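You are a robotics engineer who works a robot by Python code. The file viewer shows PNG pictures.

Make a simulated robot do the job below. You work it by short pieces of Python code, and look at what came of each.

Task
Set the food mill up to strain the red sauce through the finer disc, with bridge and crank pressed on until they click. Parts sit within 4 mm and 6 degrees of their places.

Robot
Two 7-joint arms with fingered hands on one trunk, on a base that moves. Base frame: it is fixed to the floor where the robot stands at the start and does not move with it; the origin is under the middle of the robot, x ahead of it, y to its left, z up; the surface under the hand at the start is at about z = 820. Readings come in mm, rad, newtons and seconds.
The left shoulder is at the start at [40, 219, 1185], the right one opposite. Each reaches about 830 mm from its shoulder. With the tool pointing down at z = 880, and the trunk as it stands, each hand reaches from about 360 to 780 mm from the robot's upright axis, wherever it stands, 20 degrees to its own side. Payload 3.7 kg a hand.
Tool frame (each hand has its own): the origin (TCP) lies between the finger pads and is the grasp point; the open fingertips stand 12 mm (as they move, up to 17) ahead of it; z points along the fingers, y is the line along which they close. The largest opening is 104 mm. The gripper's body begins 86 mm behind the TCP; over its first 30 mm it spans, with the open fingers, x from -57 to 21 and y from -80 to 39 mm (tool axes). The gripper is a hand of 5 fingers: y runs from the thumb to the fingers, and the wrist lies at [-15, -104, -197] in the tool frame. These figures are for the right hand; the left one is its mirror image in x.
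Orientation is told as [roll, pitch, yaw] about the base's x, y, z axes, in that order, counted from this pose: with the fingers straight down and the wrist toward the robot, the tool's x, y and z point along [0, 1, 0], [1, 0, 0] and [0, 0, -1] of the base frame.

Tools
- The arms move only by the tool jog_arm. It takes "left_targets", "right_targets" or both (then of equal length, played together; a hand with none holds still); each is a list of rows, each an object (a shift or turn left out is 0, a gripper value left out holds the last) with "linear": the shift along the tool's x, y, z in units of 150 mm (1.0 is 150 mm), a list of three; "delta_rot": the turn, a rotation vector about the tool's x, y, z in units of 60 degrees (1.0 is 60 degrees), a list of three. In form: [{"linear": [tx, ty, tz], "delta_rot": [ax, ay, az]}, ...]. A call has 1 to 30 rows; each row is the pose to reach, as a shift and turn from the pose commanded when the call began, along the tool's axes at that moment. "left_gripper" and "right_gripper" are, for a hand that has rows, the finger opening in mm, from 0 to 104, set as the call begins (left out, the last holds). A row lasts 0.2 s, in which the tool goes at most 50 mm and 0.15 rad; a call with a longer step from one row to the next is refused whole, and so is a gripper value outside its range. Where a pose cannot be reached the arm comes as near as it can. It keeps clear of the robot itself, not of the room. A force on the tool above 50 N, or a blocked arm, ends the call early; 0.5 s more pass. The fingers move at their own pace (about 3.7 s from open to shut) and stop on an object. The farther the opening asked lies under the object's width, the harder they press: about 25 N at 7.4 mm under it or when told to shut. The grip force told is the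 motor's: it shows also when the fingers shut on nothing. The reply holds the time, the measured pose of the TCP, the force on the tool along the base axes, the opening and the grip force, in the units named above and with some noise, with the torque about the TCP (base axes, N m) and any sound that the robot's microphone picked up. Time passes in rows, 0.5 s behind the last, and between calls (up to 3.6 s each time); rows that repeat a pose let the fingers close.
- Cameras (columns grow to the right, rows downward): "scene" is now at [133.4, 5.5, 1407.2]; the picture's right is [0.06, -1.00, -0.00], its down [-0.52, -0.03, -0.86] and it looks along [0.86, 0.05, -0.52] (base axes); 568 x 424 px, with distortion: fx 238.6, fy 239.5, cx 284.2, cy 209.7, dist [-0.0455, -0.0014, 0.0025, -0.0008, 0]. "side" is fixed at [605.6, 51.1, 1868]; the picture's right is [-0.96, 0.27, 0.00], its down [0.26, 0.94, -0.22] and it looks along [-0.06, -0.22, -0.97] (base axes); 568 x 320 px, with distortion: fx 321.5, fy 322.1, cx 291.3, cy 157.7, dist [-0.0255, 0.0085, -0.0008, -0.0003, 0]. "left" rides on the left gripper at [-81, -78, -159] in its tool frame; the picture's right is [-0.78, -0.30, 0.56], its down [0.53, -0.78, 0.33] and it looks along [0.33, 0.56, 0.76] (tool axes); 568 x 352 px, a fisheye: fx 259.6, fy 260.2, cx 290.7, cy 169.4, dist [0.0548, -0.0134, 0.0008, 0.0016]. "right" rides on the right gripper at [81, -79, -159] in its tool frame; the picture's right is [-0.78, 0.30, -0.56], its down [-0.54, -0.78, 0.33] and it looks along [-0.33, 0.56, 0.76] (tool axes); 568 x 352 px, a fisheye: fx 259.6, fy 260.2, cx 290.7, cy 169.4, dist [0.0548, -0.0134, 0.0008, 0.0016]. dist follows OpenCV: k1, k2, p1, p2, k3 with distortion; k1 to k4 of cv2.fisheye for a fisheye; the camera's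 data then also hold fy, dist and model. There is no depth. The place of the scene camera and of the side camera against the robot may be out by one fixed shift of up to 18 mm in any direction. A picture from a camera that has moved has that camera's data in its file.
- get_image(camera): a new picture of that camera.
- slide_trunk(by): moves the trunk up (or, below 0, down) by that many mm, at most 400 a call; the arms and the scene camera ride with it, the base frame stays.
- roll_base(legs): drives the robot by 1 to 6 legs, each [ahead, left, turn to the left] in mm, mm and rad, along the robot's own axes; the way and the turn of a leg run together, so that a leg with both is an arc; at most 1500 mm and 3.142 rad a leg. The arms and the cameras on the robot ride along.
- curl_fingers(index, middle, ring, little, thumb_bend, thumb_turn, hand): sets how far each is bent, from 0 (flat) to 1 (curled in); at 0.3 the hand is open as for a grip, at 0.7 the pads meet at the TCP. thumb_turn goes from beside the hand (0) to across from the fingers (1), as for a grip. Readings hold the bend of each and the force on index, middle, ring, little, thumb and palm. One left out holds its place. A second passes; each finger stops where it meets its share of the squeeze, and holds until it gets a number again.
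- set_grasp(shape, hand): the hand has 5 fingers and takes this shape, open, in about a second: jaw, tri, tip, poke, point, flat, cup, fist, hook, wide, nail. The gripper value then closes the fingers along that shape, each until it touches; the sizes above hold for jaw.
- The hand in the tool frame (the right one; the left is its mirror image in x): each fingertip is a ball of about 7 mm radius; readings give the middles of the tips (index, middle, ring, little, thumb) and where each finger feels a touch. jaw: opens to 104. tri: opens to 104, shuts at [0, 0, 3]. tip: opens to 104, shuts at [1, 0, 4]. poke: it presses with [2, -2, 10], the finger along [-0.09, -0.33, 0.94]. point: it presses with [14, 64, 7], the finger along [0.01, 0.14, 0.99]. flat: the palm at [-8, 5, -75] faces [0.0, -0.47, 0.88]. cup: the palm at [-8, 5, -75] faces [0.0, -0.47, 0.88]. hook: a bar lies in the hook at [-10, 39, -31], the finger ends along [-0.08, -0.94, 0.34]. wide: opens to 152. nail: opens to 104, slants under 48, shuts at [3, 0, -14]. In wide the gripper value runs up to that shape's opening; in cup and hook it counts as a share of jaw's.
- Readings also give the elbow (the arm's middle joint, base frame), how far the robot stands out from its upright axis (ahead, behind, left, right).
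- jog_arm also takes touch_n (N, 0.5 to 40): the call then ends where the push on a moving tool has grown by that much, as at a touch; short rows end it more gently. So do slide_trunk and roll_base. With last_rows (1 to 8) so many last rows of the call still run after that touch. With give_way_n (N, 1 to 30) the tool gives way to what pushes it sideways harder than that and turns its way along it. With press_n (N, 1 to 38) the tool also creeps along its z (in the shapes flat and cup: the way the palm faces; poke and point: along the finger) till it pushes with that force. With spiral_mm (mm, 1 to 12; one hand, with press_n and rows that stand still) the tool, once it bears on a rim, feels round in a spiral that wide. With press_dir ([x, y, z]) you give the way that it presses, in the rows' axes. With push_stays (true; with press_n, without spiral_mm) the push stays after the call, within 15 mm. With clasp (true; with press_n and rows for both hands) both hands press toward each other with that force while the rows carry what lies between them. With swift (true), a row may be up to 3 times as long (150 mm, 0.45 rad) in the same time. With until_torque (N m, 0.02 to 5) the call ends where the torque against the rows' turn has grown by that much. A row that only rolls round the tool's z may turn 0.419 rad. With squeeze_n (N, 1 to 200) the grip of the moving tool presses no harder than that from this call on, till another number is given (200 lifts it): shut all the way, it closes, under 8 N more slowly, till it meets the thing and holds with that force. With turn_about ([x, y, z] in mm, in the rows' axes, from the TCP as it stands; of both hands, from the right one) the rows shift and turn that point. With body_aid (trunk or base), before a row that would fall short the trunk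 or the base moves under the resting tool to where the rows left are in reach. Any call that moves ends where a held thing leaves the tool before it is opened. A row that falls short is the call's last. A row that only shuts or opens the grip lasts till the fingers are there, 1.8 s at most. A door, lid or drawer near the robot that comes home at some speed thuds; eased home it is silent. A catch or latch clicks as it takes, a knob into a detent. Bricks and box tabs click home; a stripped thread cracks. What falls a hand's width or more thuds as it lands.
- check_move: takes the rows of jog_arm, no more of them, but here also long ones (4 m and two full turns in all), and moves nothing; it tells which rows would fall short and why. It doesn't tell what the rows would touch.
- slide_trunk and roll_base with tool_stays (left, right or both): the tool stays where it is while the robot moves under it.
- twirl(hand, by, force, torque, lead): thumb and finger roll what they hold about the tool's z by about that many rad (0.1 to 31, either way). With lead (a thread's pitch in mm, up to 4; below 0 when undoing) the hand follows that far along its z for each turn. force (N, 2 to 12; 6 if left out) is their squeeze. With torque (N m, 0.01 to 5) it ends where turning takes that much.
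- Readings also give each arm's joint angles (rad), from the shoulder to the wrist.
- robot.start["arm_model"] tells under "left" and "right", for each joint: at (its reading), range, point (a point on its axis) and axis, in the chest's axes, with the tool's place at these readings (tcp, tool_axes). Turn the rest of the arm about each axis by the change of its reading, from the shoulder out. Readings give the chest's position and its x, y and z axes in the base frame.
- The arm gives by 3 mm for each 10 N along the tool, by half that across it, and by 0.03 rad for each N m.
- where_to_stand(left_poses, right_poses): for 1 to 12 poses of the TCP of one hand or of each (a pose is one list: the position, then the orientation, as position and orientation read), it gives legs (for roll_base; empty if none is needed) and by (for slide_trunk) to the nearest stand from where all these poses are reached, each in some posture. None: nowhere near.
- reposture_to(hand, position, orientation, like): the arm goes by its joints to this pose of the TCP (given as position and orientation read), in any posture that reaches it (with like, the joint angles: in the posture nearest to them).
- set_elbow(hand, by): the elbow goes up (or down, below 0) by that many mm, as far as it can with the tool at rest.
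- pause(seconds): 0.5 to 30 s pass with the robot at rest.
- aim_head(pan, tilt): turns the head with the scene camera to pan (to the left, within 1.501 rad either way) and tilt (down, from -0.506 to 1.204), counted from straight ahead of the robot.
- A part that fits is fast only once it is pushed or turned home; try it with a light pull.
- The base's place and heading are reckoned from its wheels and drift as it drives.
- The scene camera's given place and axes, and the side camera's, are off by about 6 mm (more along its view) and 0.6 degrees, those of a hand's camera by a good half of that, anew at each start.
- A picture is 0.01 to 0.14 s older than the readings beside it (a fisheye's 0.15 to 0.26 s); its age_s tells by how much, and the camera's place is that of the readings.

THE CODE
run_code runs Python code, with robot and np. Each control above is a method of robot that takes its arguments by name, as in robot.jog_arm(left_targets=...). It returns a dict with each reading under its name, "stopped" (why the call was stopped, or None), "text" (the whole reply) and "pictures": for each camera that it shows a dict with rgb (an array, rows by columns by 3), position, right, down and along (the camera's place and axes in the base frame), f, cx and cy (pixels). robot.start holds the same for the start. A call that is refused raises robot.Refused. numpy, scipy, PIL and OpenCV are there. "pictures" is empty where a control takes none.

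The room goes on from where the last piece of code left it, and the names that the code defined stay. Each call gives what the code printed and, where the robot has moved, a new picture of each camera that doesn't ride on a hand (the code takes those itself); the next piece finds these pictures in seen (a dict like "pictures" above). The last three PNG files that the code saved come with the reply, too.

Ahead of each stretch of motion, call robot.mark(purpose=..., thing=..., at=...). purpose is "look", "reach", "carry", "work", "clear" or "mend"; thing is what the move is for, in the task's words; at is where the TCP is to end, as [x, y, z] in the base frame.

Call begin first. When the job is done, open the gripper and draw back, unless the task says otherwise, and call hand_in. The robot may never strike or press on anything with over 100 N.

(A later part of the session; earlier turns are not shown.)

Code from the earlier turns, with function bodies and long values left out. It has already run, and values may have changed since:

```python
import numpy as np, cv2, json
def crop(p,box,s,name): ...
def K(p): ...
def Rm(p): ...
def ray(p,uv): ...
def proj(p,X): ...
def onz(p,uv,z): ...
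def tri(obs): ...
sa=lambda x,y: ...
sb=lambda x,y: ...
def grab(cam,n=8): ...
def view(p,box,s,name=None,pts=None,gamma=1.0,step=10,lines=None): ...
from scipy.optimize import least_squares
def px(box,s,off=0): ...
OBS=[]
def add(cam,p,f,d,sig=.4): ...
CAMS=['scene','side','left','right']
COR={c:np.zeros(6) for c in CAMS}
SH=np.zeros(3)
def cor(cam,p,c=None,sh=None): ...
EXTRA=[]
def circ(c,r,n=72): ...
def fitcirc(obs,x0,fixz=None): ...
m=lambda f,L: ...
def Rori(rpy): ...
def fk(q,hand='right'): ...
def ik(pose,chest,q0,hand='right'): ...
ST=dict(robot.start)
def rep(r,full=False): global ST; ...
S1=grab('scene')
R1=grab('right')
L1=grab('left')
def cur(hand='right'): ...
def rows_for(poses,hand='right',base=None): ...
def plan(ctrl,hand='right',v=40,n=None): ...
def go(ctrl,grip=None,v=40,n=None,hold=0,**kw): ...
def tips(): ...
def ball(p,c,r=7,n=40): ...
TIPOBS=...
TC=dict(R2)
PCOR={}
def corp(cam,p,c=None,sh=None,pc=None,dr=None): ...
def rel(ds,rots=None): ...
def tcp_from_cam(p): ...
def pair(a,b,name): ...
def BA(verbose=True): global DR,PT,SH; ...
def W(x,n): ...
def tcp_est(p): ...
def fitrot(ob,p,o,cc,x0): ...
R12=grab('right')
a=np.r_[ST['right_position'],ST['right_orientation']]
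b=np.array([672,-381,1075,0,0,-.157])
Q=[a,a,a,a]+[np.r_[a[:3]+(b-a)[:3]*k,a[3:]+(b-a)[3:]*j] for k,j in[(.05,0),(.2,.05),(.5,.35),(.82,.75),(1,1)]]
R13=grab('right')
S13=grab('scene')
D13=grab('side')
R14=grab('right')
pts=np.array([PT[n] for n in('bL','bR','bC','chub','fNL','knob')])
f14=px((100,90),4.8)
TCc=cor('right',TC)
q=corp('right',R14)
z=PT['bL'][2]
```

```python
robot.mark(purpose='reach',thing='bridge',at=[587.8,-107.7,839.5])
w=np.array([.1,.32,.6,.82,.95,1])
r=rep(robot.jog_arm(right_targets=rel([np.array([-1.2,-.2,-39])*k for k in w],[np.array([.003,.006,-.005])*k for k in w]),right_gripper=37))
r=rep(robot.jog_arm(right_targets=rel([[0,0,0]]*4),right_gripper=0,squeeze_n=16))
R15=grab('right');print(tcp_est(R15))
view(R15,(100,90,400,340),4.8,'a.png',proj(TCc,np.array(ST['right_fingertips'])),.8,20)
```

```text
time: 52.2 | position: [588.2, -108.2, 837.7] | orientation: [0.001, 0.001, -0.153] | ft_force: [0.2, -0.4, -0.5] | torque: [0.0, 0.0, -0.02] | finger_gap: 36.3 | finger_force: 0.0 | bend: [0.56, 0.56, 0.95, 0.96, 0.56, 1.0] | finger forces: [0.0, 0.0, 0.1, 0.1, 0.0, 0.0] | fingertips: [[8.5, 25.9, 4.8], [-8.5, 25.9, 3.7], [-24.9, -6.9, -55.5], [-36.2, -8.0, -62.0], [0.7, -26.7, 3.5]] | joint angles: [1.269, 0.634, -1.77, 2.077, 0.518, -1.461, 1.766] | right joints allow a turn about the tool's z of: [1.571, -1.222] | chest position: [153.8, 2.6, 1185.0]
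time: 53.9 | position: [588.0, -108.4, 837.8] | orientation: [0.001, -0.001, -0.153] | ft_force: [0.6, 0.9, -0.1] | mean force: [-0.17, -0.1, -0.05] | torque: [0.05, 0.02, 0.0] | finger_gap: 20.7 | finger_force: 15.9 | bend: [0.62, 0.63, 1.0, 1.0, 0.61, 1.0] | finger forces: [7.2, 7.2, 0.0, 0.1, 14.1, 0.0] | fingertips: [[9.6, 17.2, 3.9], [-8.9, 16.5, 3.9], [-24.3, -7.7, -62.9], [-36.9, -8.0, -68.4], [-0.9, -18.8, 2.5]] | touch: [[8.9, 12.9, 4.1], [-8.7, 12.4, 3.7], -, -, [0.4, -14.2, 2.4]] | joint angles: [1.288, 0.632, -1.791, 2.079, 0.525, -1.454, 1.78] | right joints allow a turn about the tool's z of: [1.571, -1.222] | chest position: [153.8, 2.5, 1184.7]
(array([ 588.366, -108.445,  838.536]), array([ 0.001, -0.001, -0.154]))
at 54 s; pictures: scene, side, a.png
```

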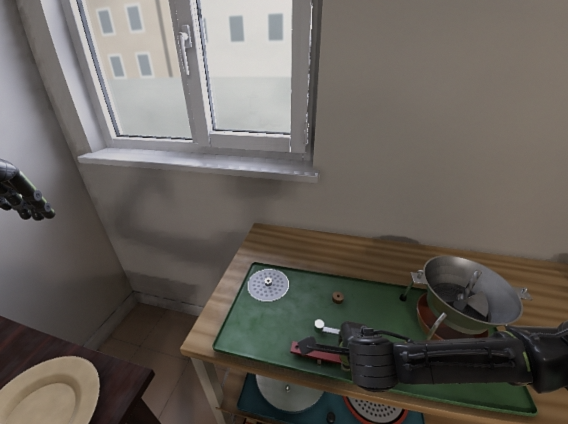

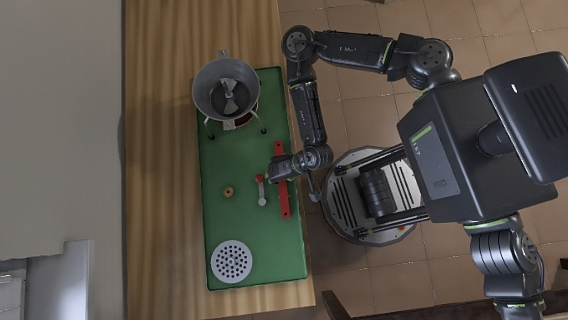

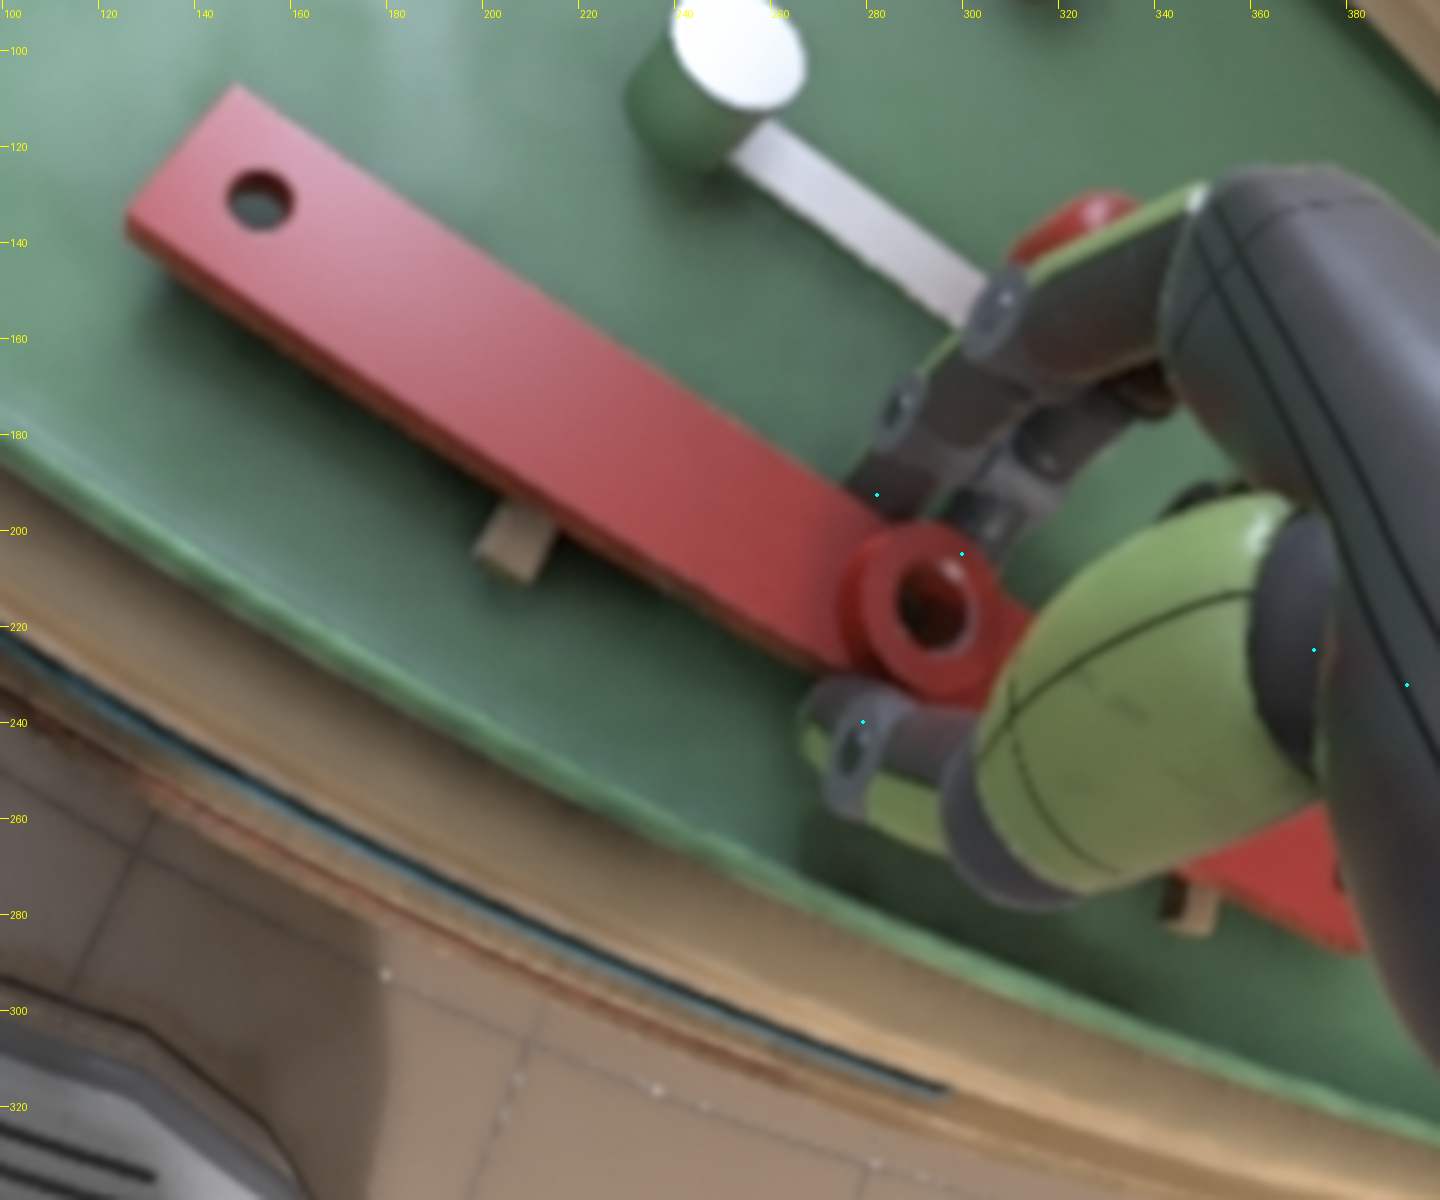

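```python
ctrl=[[588,-105,1000,0,0,-.155],[600,-150,1095,0,0,-.155],[675.7,-383,1095,0,0,-.155],[675.7,-383,1055,0,0,-.155]]
print(plan(ctrl,v=38)[:,:3].round())
robot.mark(purpose='carry',thing='bridge',at=[675.7,-383,1055])
r=go(ctrl,v=38)
R16=grab('right');S16=grab('scene');D16=grab('side');print(tcp_est(R16))
pts=np.array([PT[n] for n in('pL','pR','tLf','tLn','tRn','fNL','mtop')])
view(R16,(100,90,400,340),4.8,'a.png',proj(corp('right',R16),pts),.8,20)
pair(view(S16,(400,225,568,335),5.5,None,proj(corp('scene',S16),pts),.7),view(D16,(185,35,265,140),7,None,proj(corp('side',D16),pts),.7),'b.png')
```

```text
[[ 588. -108.  846.]
 [ 588. -108.  866.]
 [ 588. -108.  899.]
 [ 589. -109.  935.]
 [ 589. -111.  971.]
 [ 591. -116. 1007.]
 [ 593. -125. 1042.]
 [ 599. -146. 1069.]
 [ 609. -177. 1084.]
 [ 620. -211. 1092.]
 [ 631. -245. 1095.]
 [ 642. -279. 1095.]
 [ 653. -313. 1093.]
 [ 664. -347. 1087.]
 [ 673. -373. 1075.]
 [ 676. -382. 1060.]
 [ 676. -383. 1055.]]
time: 58.4 | position: [675.5, -385.2, 1054.1] | orientation: [0.003, 0.007, -0.164] | ft_force: [-0.3, 0.0, -0.7] | torque: [-0.03, 0.0, -0.01] | finger_gap: 20.7 | finger_force: 16.0 | bend: [0.62, 0.62, 1.0, 1.0, 0.61, 1.0] | finger forces: [7.1, 7.1, 0.1, 0.0, 14.2, 0.1] | fingertips: [[9.6, 17.2, 3.9], [-8.9, 16.5, 3.9], [-24.4, -4.2, -65.8], [-37.0, -5.7, -70.0], [-0.9, -18.8, 2.5]] | touch: [[8.6, 12.4, 4.2], [-9.1, 12.5, 4.4], -, -, [0.5, -14.2, 3.0]] | joint angles: [1.599, 1.23, -1.388, 1.765, 1.21, -1.281, 0.719] | right joints allow a turn about the tool's z of: [2.443, -2.094] | chest position: [153.1, -0.0, 1183.9]
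(array([ 676.299, -384.352, 1054.156]), array([ 0.002,  0.008, -0.163]))
at 58 s; pictures: scene, side, a.png, b.png
```

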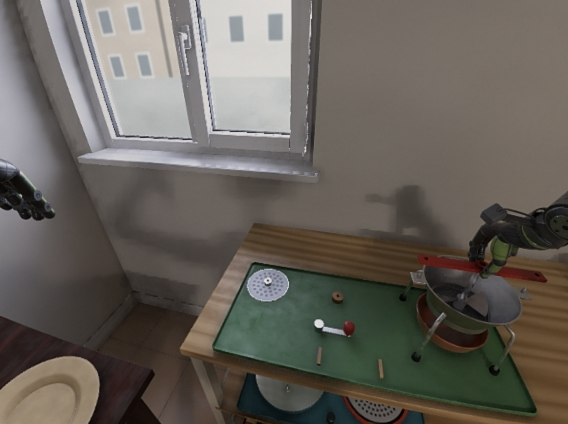

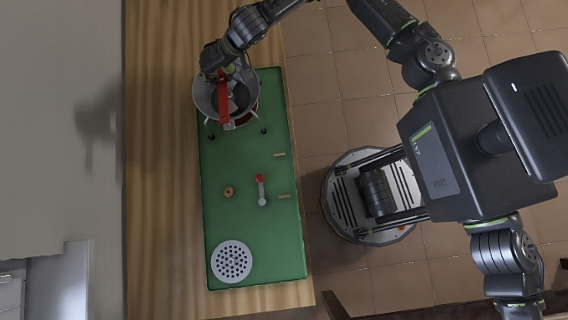

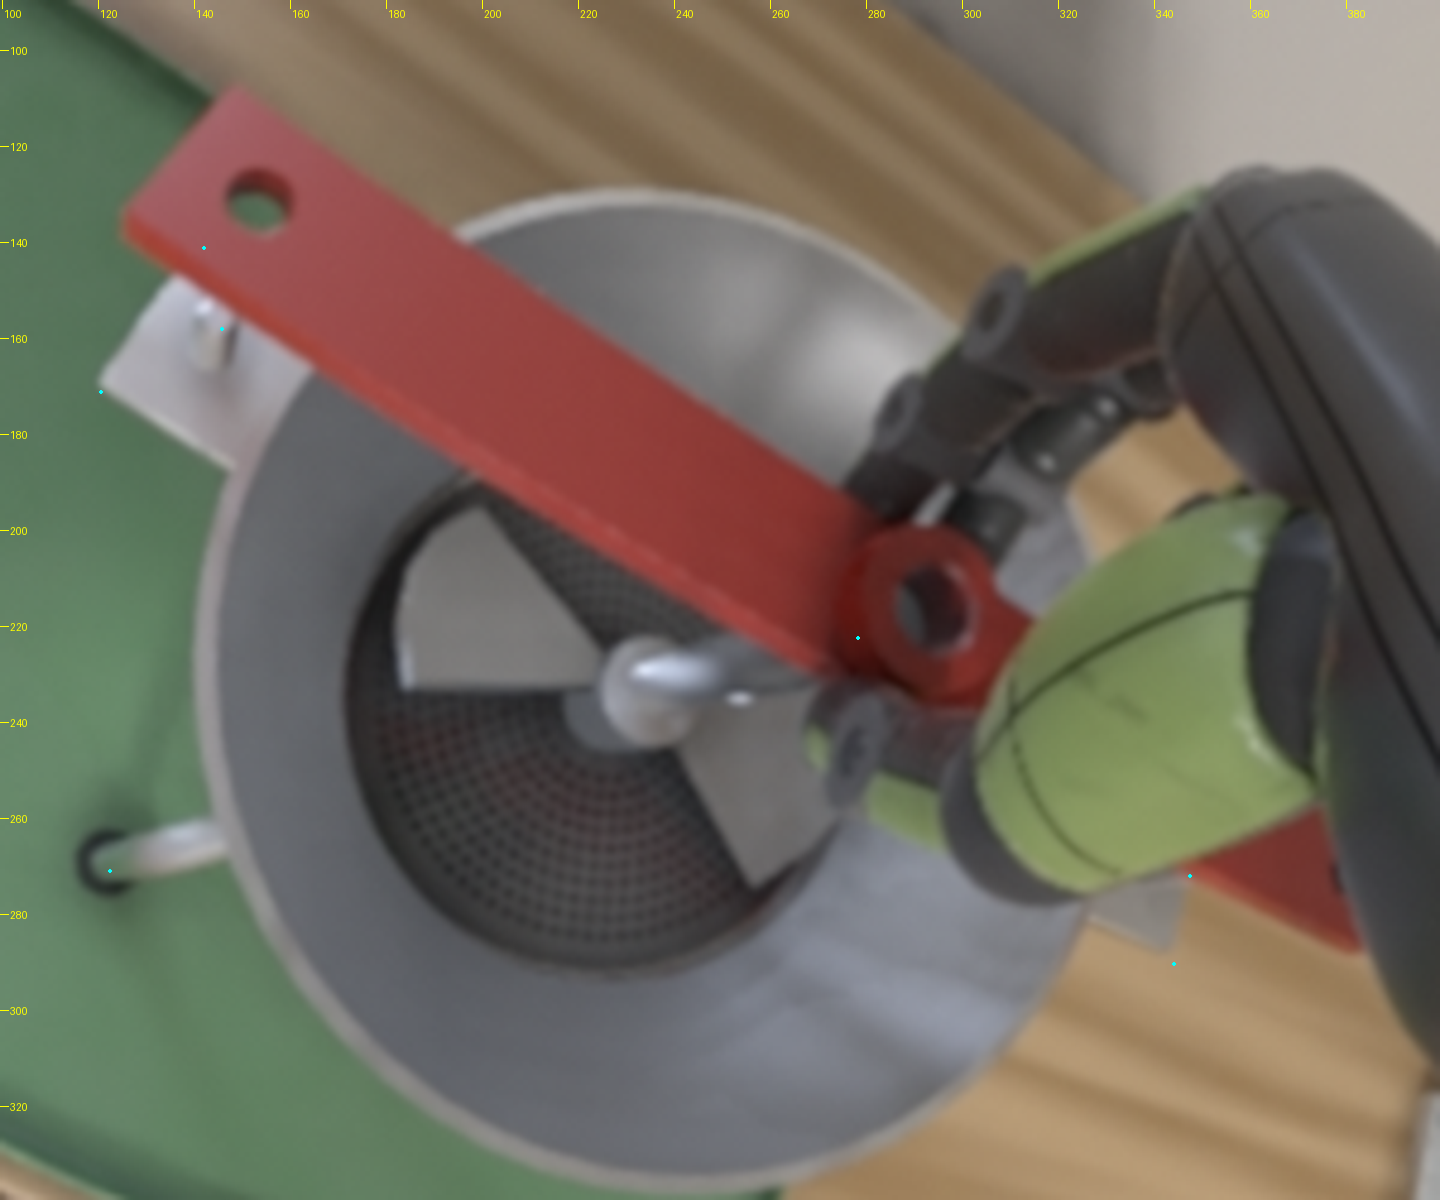

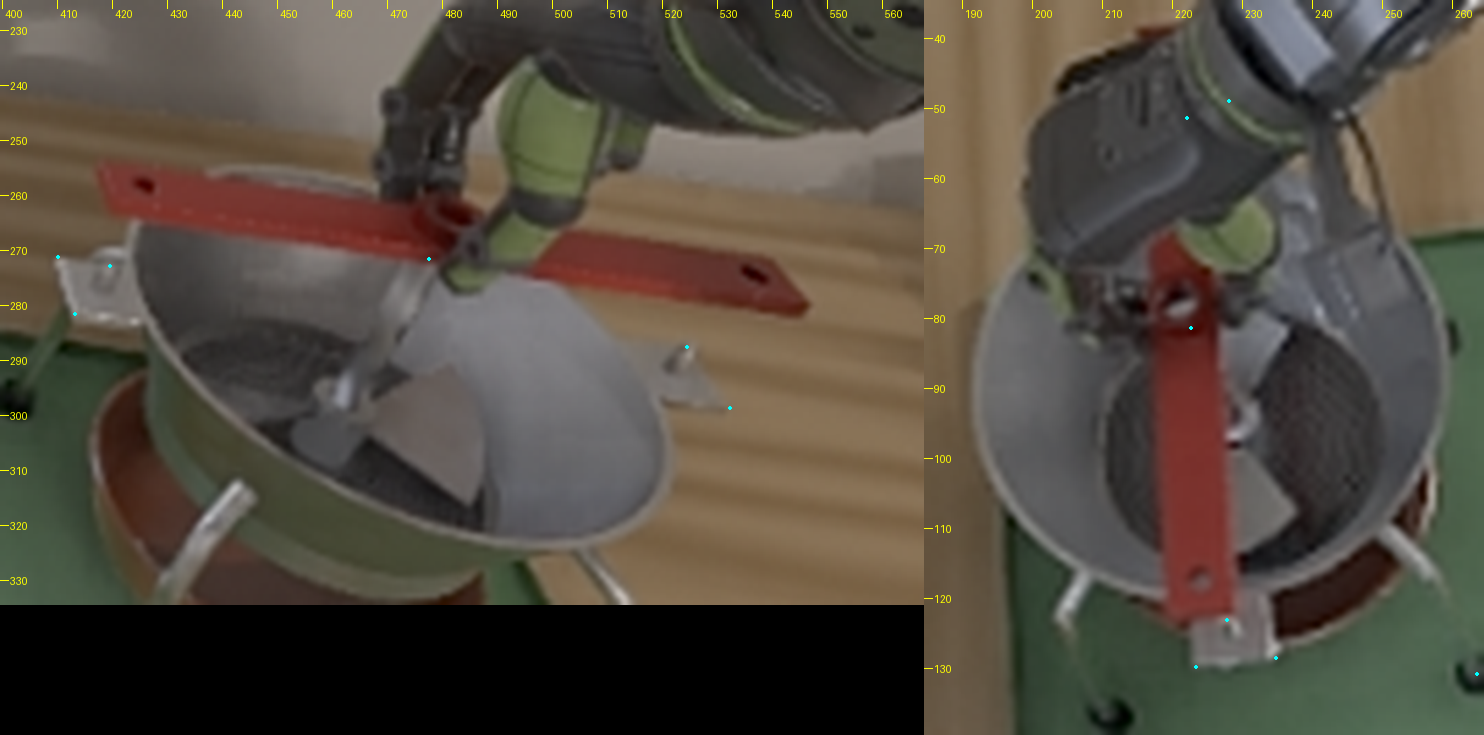

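```python
add('right',R13,px((90,100),5),dict(mA1=(553,494),mA2=(484,666),mB2=(818,869)),.5)
add('right',R16,f14,dict(tLn=(97,381),pL=(215,316),fNL=(109,862),tRn=(1171,953),mhub=(649,692),mA1=(481,503),mA2=(403,690),mB2=(754,887)),.45)
fs16=px((400,225),5.5);fd16=px((185,35),7,924)
add('right',R16,f14,dict(hL=(259,201),hC=(934,607)),.4);add('scene',S16,fs16,dict(hL=(144,185),hR=(754,272),tLf=(56,257),pR=(686,347),tRn=(730,412)),.45);add('side',D16,fd16,dict(hL=(1199,578),hC=(1180,298)),.45)
add('right',R15,f14,dict(bL=(261,200),bC=(936,606),chub=(739,48)),.6)
EXTRA.append(lambda X:np.r_[(X['mtop'][2]-X['mhub'][2]-86.7)/1,(X['mhub'][:2]-X['dhub'][:2])/.7,(X['mhub'][2]-953.5)/1.5,((X['pL']+X['pR'])/2-X['dhub'])[:2]/.8,(np.linalg.norm(X['pL']-X['pR'])-np.linalg.norm(X['bL']-X['bR']))/.3,(X['hC'][2]-X['hL'][2]-8.3)/.7,(X['hL'][2]-X['bL'][2]-216)/1.2,(X['tRn'][2]-X['tLn'][2])/.3])
def BA(show=None):
    global SH,PT,DR
    names=sorted({o[2] for o in OBS}); names=[n for n in names if sum(o[2]==n for o in OBS)>1]
    pics={}
    for o in OBS:
        if o[2] in names: pics.setdefault(id(o[1]),[]).append(o)
    X0=[PT[n] if n in PT else tri([(corp(o[0],o[1]),o[3]) for o in OBS if o[2]==n])[0] for n in names]; N=30+6*len(pics)
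    def un(x): return {c:x[6*i:6*i+6] for i,c in enumerate(CAMS)},x[24:27],x[27:30],dict(zip(pics,x[30:N].reshape(-1,6))),dict(zip(names,x[N:].reshape(-1,3)))
    def f(x):
        C,sh,dr,pc,X=un(x); r=[]
        for k,os in pics.items():
            cam,p=os[0][:2]; q=corp(cam,p,C[cam],sh,pc[k],dr)
            r.append(((proj(q,np.array([X[o[2]] for o in os]))-[o[3] for o in os])/np.array([[o[4]] for o in os])).ravel())
            r.append(pc[k]/np.array([1,1,1,.002,.002,.002])/(1.3 if any(p is a for a in (S1,R1,L1)) else .03 if cam=='side' else .6 if cam=='scene' else 1))
        for c in CAMS:
            k=1 if c in('scene','side') else .55
            r+=[C[c][:3]/(k*np.array([3,3,5])),C[c][3:]/(k*.007)]
        r+=[sh/8,dr/[2,2,.003]]
        r.append((proj(cor('right',TC,C['right'],sh),np.array([t[0] for t in TIPOBS]))-[t[1] for t in TIPOBS]).ravel()/1.2)
        for e in EXTRA: r.append(np.ravel(e(X)))
        return np.concatenate(r)
    s=least_squares(f,np.r_[np.zeros(N),np.ravel(X0)],x_scale='jac',max_nfev=8)
    C,SH,DR,pc,PT=un(s.x); COR.update(C);PCOR.update(pc)
    sd=np.sqrt(np.diag(np.linalg.inv(s.jac.T@s.jac)))
    print('cost',s.cost,len(s.fun)-len(s.x),'SH',SH,'DR',DR,COR['right'][:3],np.degrees(COR['right'][3:]))
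    for i,n in enumerate(names):
        if show is None or n in show: print(n,PT[n].round(1),sd[N+3*i:N+3+3*i].round(1),max(np.abs(proj(corp(o[0],o[1]),PT[n])-o[3]).max() for o in OBS if o[2]==n).round(1))
EXTRA.append(lambda X:np.array([X['mA1'][2]-929,X['mB2'][2]-929,X['mA2'][2]-962])/2)
BA(['pL','pR','mtop','mhub','dhub','hL','hC','bL','bC','bR','tLn','tLf','tRn','chub'])
print(PCOR[id(R16)],PCOR[id(R13)])
print('hR scene',onz(corp('scene',S16),fs16(754,272),PT['hL'][2]-.4),'hR extrap',2*PT['hC']-PT['hL'])
yw=lambda a,b:np.arctan2(-(a-b)[0],(a-b)[1])
print('yaw pins',yw(PT['pL'],PT['pR']),yw(PT['tLn'],PT['tRn']),'bridge',yw(PT['hL'],PT['hC']),'bridge before',yw(PT['bL'],PT['bR']))
```

```text
cost 57.547332507646196 304 SH [0.358 6.207 1.27 ] DR [0.359 0.057 0.   ] [-0.566 -0.297 -1.517] [ 0.016 -0.181 -0.082]
bC [ 588.1 -108.   848.7] [0.9 0.8 1.2] 0.5
bL [606.    3.  840.3] [0.9 0.8 0.9] 0.3
bR [ 570.7 -219.7  840.3] [0.9 0.8 1. ] 0.6
chub [667.  -52.9 847. ] [0.9 0.8 1. ] 0.3
dhub [ 674.7 -382.5  941. ] [0.9 0.8 0.8] 0.3
hC [ 674.  -384.1 1064. ] [1.  1.2 1.4] 0.2
hL [ 693.5 -273.3 1055.7] [1.  0.8 1.2] 0.4
mhub [ 674.6 -382.8  953.5] [0.9 0.8 1.2] 0.4
mtop [ 675.5 -383.4 1040. ] [1.  1.1 1.4] 0.5
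pL [ 692.8 -270.9 1012.3] [0.9 0.7 1.1] 1.3
pR [ 658.1 -493.6 1012.2] [1. 1. 1.] 0.4
tLf [ 711.  -260.3  998.4] [0.9 0.7 0.9] 0.4
tLn [ 678.7 -255.4  998.5] [0.8 0.7 0.9] 0.6
tRn [ 639.6 -505.   998.4] [1.  1.1 1. ] 0.5
[-0.983 -0.975  0.2   -0.     0.002 -0.003] [-0.001  1.378 -1.119  0.    -0.001  0.002]
hR scene [ 656.731 -497.002 1055.34 ] hR extrap [ 654.551 -494.821 1072.213]
yaw pins -0.15456673844311816 -0.1553778787069643 bridge -0.1739019478113636 bridge before -0.15702545642340143
at 58 s; pictures: none, as the robot has not moved
```

```python
robot.mark(purpose='carry',thing='bridge',at=[676.5,-383,1022])
dz=[1.5,3.5,5.5,7.5,9.5,12,16,20,24.5,28.5,31,32];k=[.5,1]+[1]*10
r=rep(robot.jog_arm(right_targets=rel([[1.0*a,1.4*a,-d] for a,d in zip(k,dz)],[np.array([-.002,-.007,.012])*a for a in k]),touch_n=3))
R17=grab('right');S17=grab('scene');D17=grab('side');print(tcp_est(R17))
pts=np.array([PT[n] for n in('pL','pR','tLf','tLn','tRn','fNL','mtop')])
view(R17,(100,90,400,340),4.8,'a.png',proj(corp('right',R17),pts),.8,20)
pair(view(S17,(400,225,568,335),5.5,None,proj(corp('scene',S17),pts),.7),view(D17,(185,35,265,140),7,None,proj(corp('side',D17),pts),.7),'b.png')
pair(view(R17,(115,100,185,170),10,None,None,.8),view(R17,(260,180,330,250),10,None,None,.6),'c.png')
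```

```text
time: 61.3 | position: [677.3, -381.9, 1021.4] | orientation: [0.001, -0.001, -0.144] | ft_force: [0.4, 0.8, -1.2] | torque: [-0.01, 0.03, -0.02] | finger_gap: 20.6 | finger_force: 15.7 | bend: [0.62, 0.63, 1.0, 1.0, 0.61, 1.0] | finger forces: [6.8, 7.9, 0.0, 0.0, 14.6, 0.0] | fingertips: [[9.6, 17.2, 3.9], [-8.3, 17.7, 4.0], [-24.4, -4.2, -65.8], [-37.0, -5.7, -70.0], [-0.9, -18.8, 2.5]] | touch: [[9.0, 12.1, 3.5], [-8.2, 12.4, 3.9], -, -, [0.3, -13.7, 3.0]] | joint angles: [1.529, 1.244, -1.407, 1.785, 1.166, -1.196, 0.738] | right joints allow a turn about the tool's z of: [2.618, -2.269] | chest position: [153.1, -0.0, 1183.9]
(array([ 677.515, -382.659, 1021.916]), array([ 0.001,  0.   , -0.144]))
at 61 s; pictures: scene, side, a.png, b.png, c.png
```

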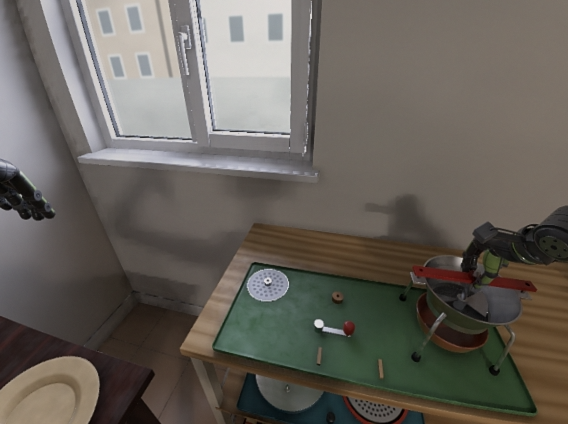

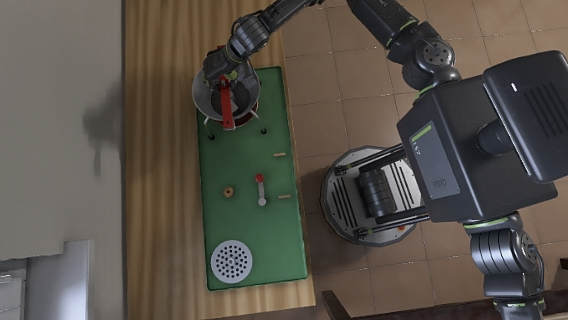

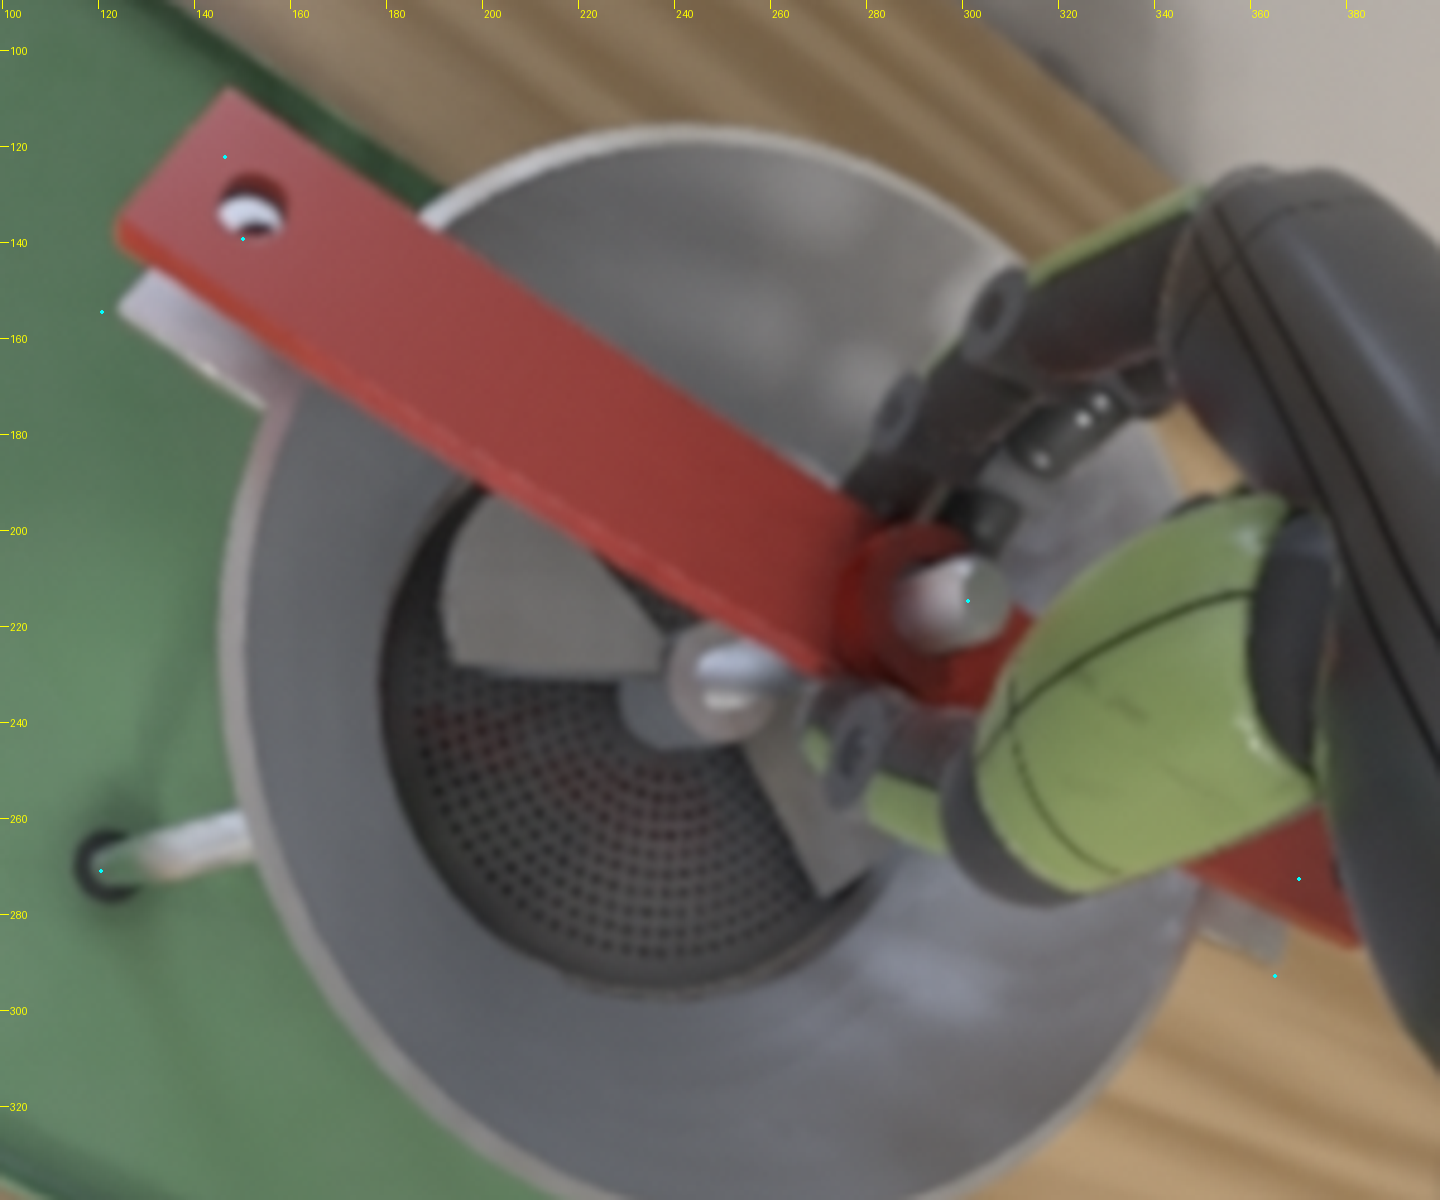

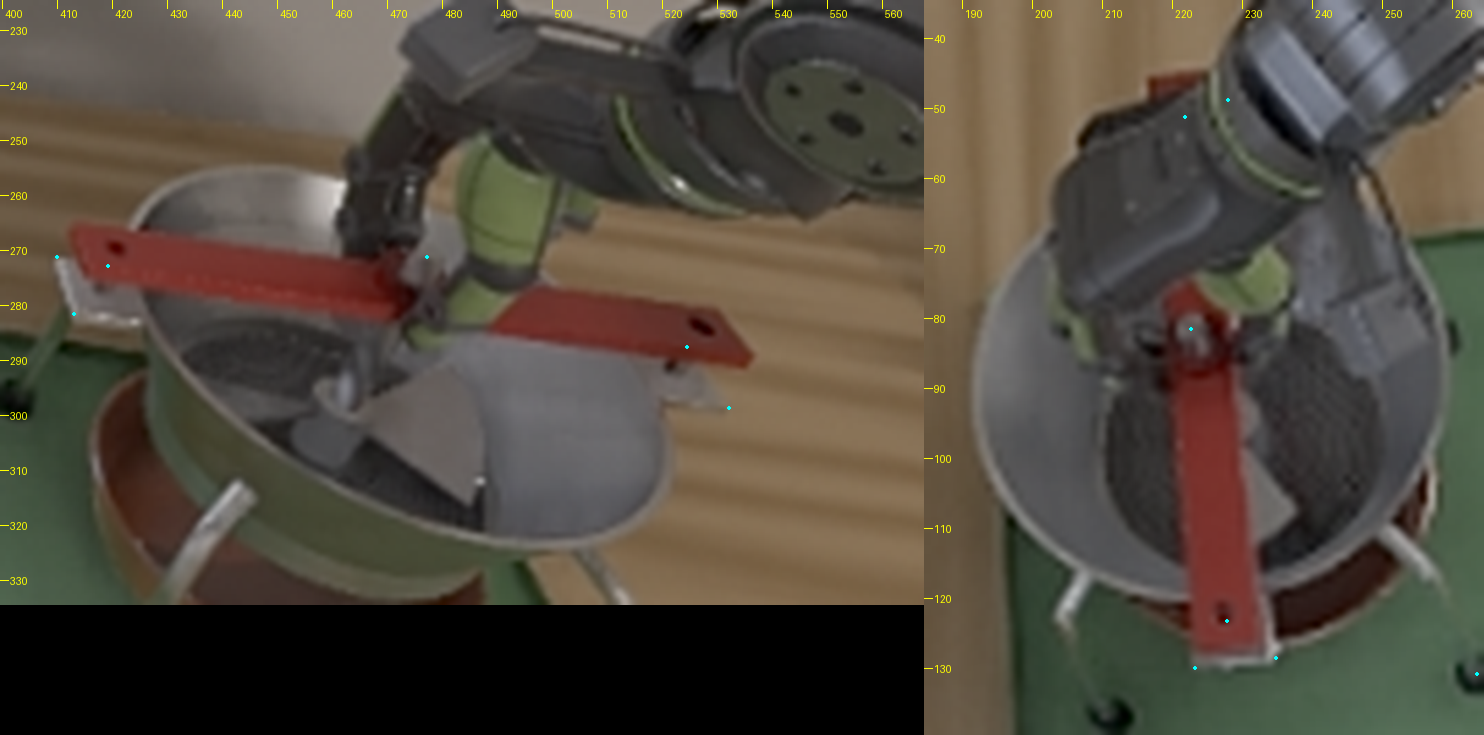

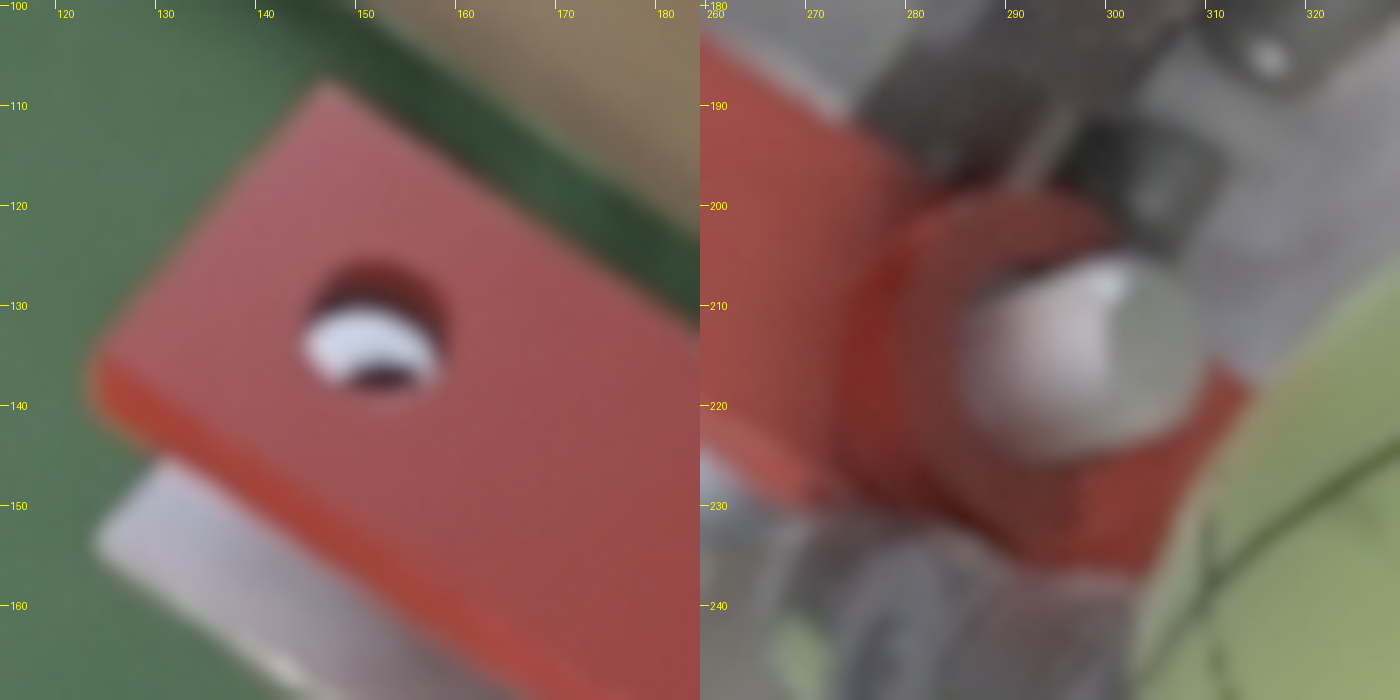

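```python
def refit(p,ob):
    def f(x): return np.r_[np.concatenate([(proj(corp('right',p,pc=x),PT[n])-u)/.5 for n,u in ob.items()]),x/[1.2,1.2,1.2,.002,.002,.003]]
    s=least_squares(f,np.zeros(6),x_scale=[1,1,1,.002,.002,.002]);print(s.x,s.fun.round(1));PCOR[id(p)]=s.x;return corp('right',p)
q=refit(R17,dict(tLn=np.array([123.3,153.8]),pL=np.array([152.7,140]),fNL=f14(109,865),tRn=f14(1281,966),mhub=f14(721,682)))
TCc=cor('right',TC)
zt=q['position'][2]+TCc['position'][2];print('tcp z',zt)
zL=zt+1.6
hL=onz(q,np.array([152.2,131.8]),zL);hC=onz(q,np.array([293.6,216.2]),zL+8.4)
print('hL',hL,PT['pL'],'hC',hC,(PT['pL']+PT['pR'])/2,yw(hL,hC))
qs=corp('scene',S17);print('scene',onz(qs,fs16(116,248),zL),onz(qs,fs16(701,325),zL),PT['pR'],'side',onz(corp('side',D17),fd16(1223,613),zL))
```

```text
[-1.054  1.625  0.533  0.001  0.002 -0.003] [ 0.2  0.8  0.1 -2.   0.5  1.  -0.3  1.  -1.   0.2 -0.9  1.4  0.4  0.5  0.8 -0.9]
tcp z 1023.2360689901249
hL [ 691.229 -269.69  1024.836] [ 692.817 -270.947 1012.335] hC [ 673.852 -380.405 1033.236] [ 675.469 -382.292 1012.258] -0.15568038596006417
scene [ 690.166 -269.419 1024.836] [ 657.994 -492.589 1024.836] [ 658.12  -493.636 1012.181] side [ 692.127 -269.645 1024.836]
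at 61 s; pictures: none, as the robot has not moved
```

```python
robot.mark(purpose='carry',thing='bridge',at=[678,-383.5,1013])
dz=[.5,1.5,3,4.5,6.5,8.5];k=[.7,1]+[1]*4
r=rep(robot.jog_arm(right_targets=rel([[.9*a,-1.0*a,-d] for a,d in zip(k,dz)],[np.array([0,0,-.005])*a for a in k]),touch_n=3))
def look_bridge():
    global Rb,Sb,Db
    Rb=grab('right');Sb=grab('scene');Db=grab('side');print(tcp_est(Rb))
    view(Rb,(100,90,400,340),4.8,'a.png',None,.8,20)
    pair(view(Sb,(400,225,568,335),5.5,None,None,.7),view(Rb,(115,100,175,165),9,None,None,.8),'b.png')
look_bridge()
```

```text
time: 63.0 | position: [677.3, -383.8, 1013.7] | orientation: [0.002, 0.002, -0.154] | ft_force: [-0.3, 0.7, 0.0] | torque: [0.03, 0.01, -0.01] | finger_gap: 20.6 | finger_force: 16.2 | bend: [0.62, 0.63, 1.0, 1.0, 0.61, 1.0] | finger forces: [6.8, 7.8, 0.0, 0.0, 14.6, 0.0] | fingertips: [[9.6, 17.2, 3.9], [-8.3, 17.7, 4.0], [-24.4, -4.2, -65.8], [-37.0, -5.7, -70.0], [-0.9, -18.8, 2.5]] | touch: [[8.9, 11.9, 4.0], [-7.8, 11.8, 3.7], -, -, [-0.5, -13.6, 3.0]] | joint angles: [1.529, 1.248, -1.436, 1.785, 1.152, -1.171, 0.756] | right joints allow a turn about the tool's z of: [2.793, -2.269] | chest position: [153.5, -0.2, 1186.2]
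(array([ 677.009, -383.318, 1013.899]), array([ 0.003,  0.003, -0.154]))
at 63 s; pictures: scene, side, a.png, b.png
```

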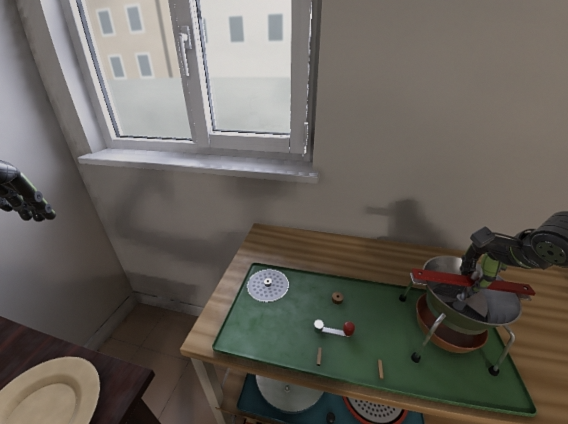

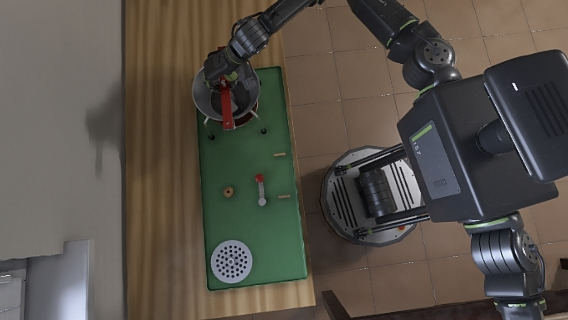

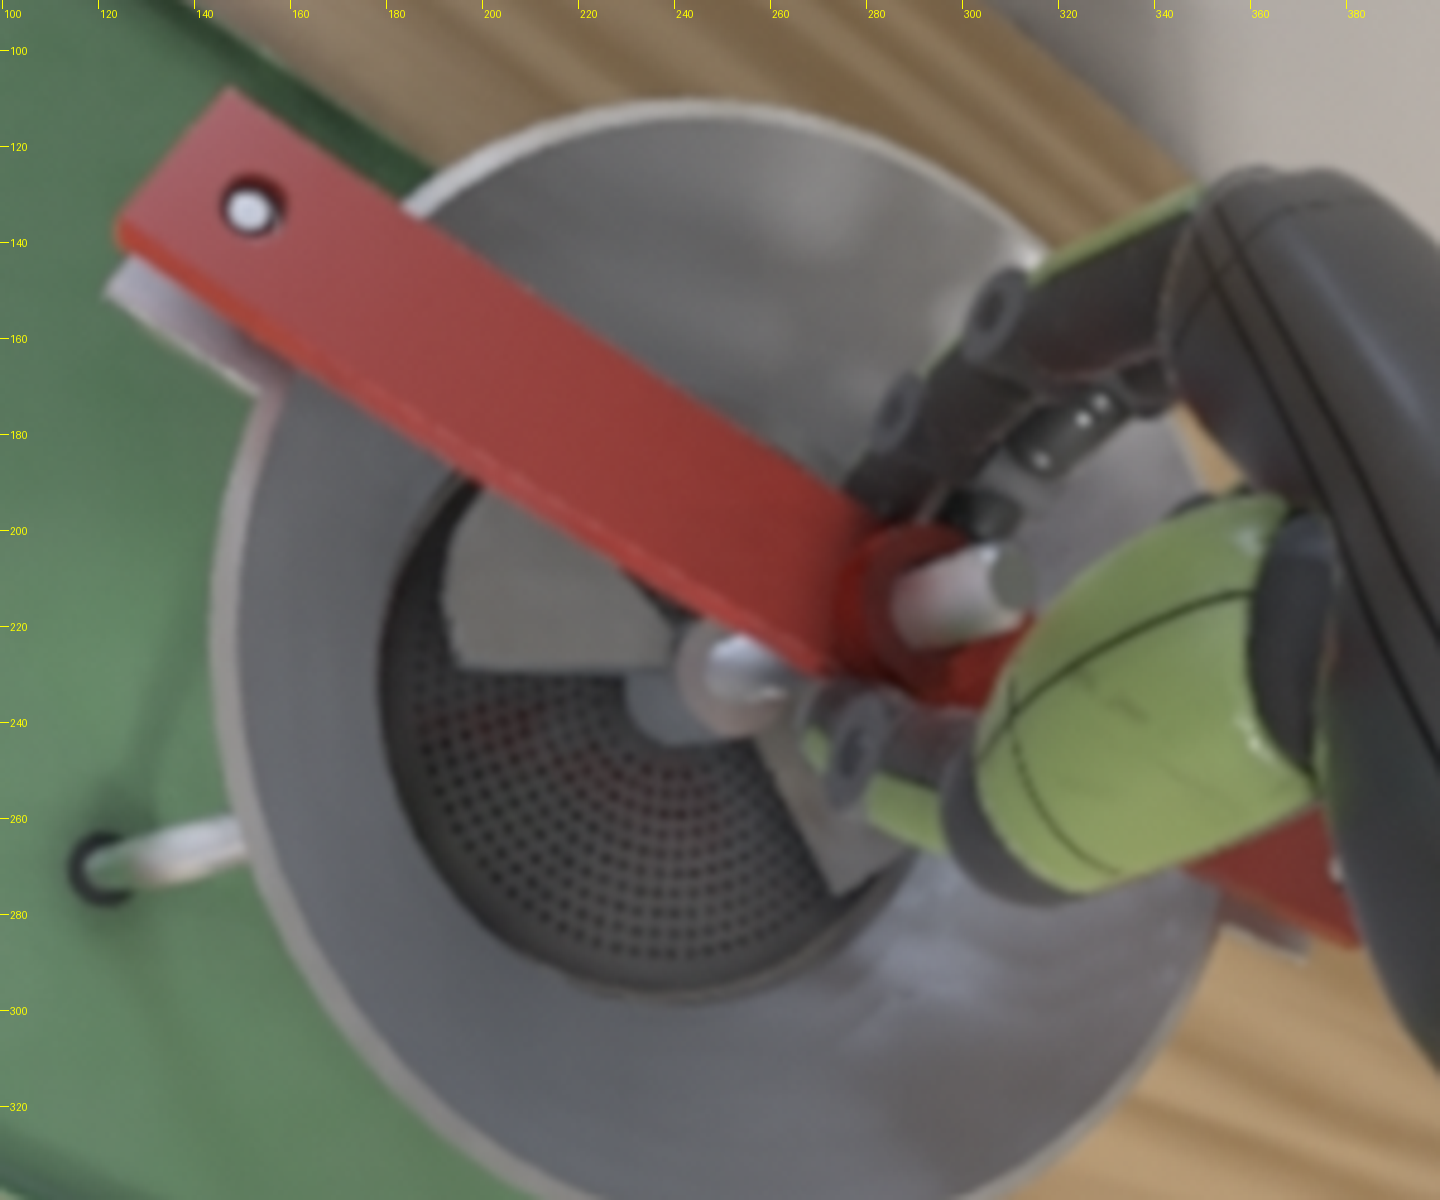

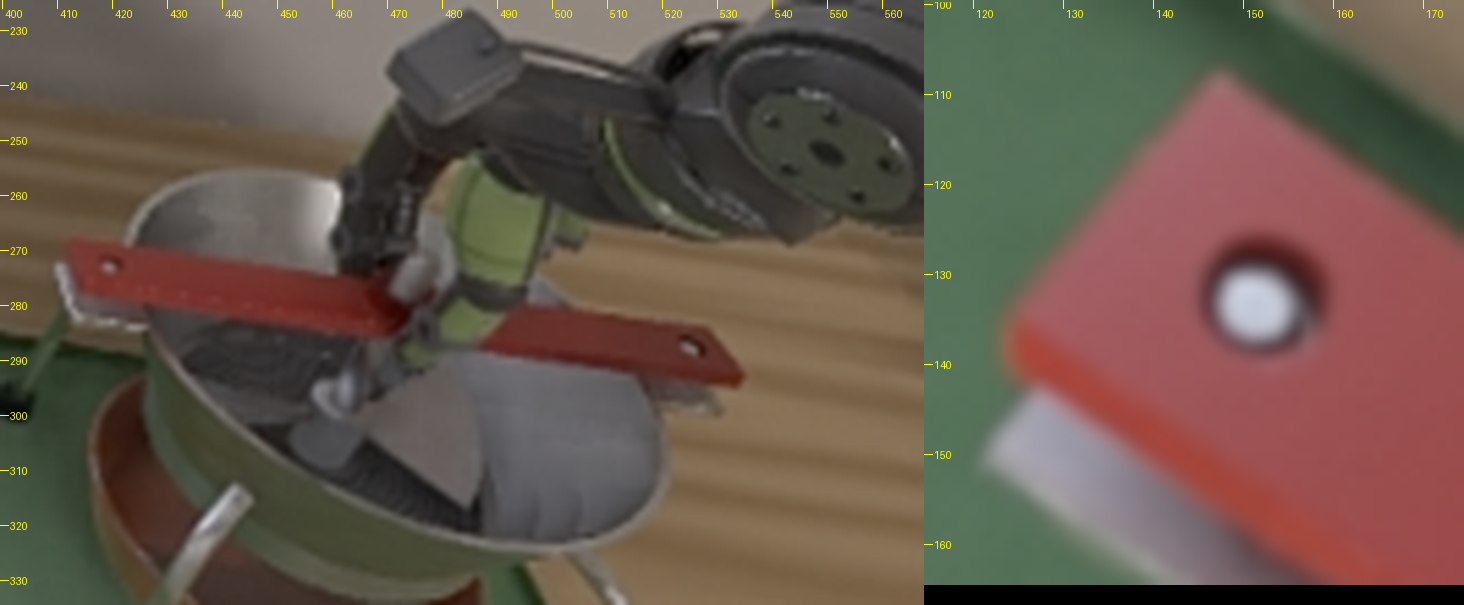

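```python
robot.mark(purpose='work',thing='bridge',at=[677.3,-383.5,1003])
dz=[1.5,3,4.5,6,7,8,9,10,11,12,13,14,15,16]
r=rep(robot.jog_arm(right_targets=rel([[0,0,-d] for d in dz]),touch_n=20,right_gripper=0,squeeze_n=24))
look_bridge()
```

```text
time: 65.9 | position: [678.1, -384.2, 1004.4] | orientation: [0.004, -0.009, -0.15] | ft_force: [0.6, 1.0, 9.4] | torque: [0.05, 0.08, 0.03] | finger_gap: 17.6 | finger_force: 24.4 | bend: [0.63, 0.64, 1.0, 1.0, 0.62, 1.0] | finger forces: [10.9, 13.0, 0.0, 0.0, 24.1, 0.0] | fingertips: [[8.2, 16.4, 4.3], [-7.6, 16.0, 2.8], [-24.4, -4.2, -65.8], [-37.0, -5.7, -70.0], [-0.9, -18.8, 2.5]] | touch: [[7.9, 11.3, 3.6], [-8.0, 11.6, 3.0], -, -, [0.0, -13.8, 2.4]] | joint angles: [1.501, 1.251, -1.44, 1.787, 1.129, -1.138, 0.766] | right joints allow a turn about the tool's z of: [2.793, -2.269] | chest position: [152.3, 1.4, 1187.5] | heard: snap
(array([ 677.243, -383.9  , 1004.705]), array([ 0.004, -0.008, -0.151]))
at 66 s; pictures: scene, side, a.png, b.png
```

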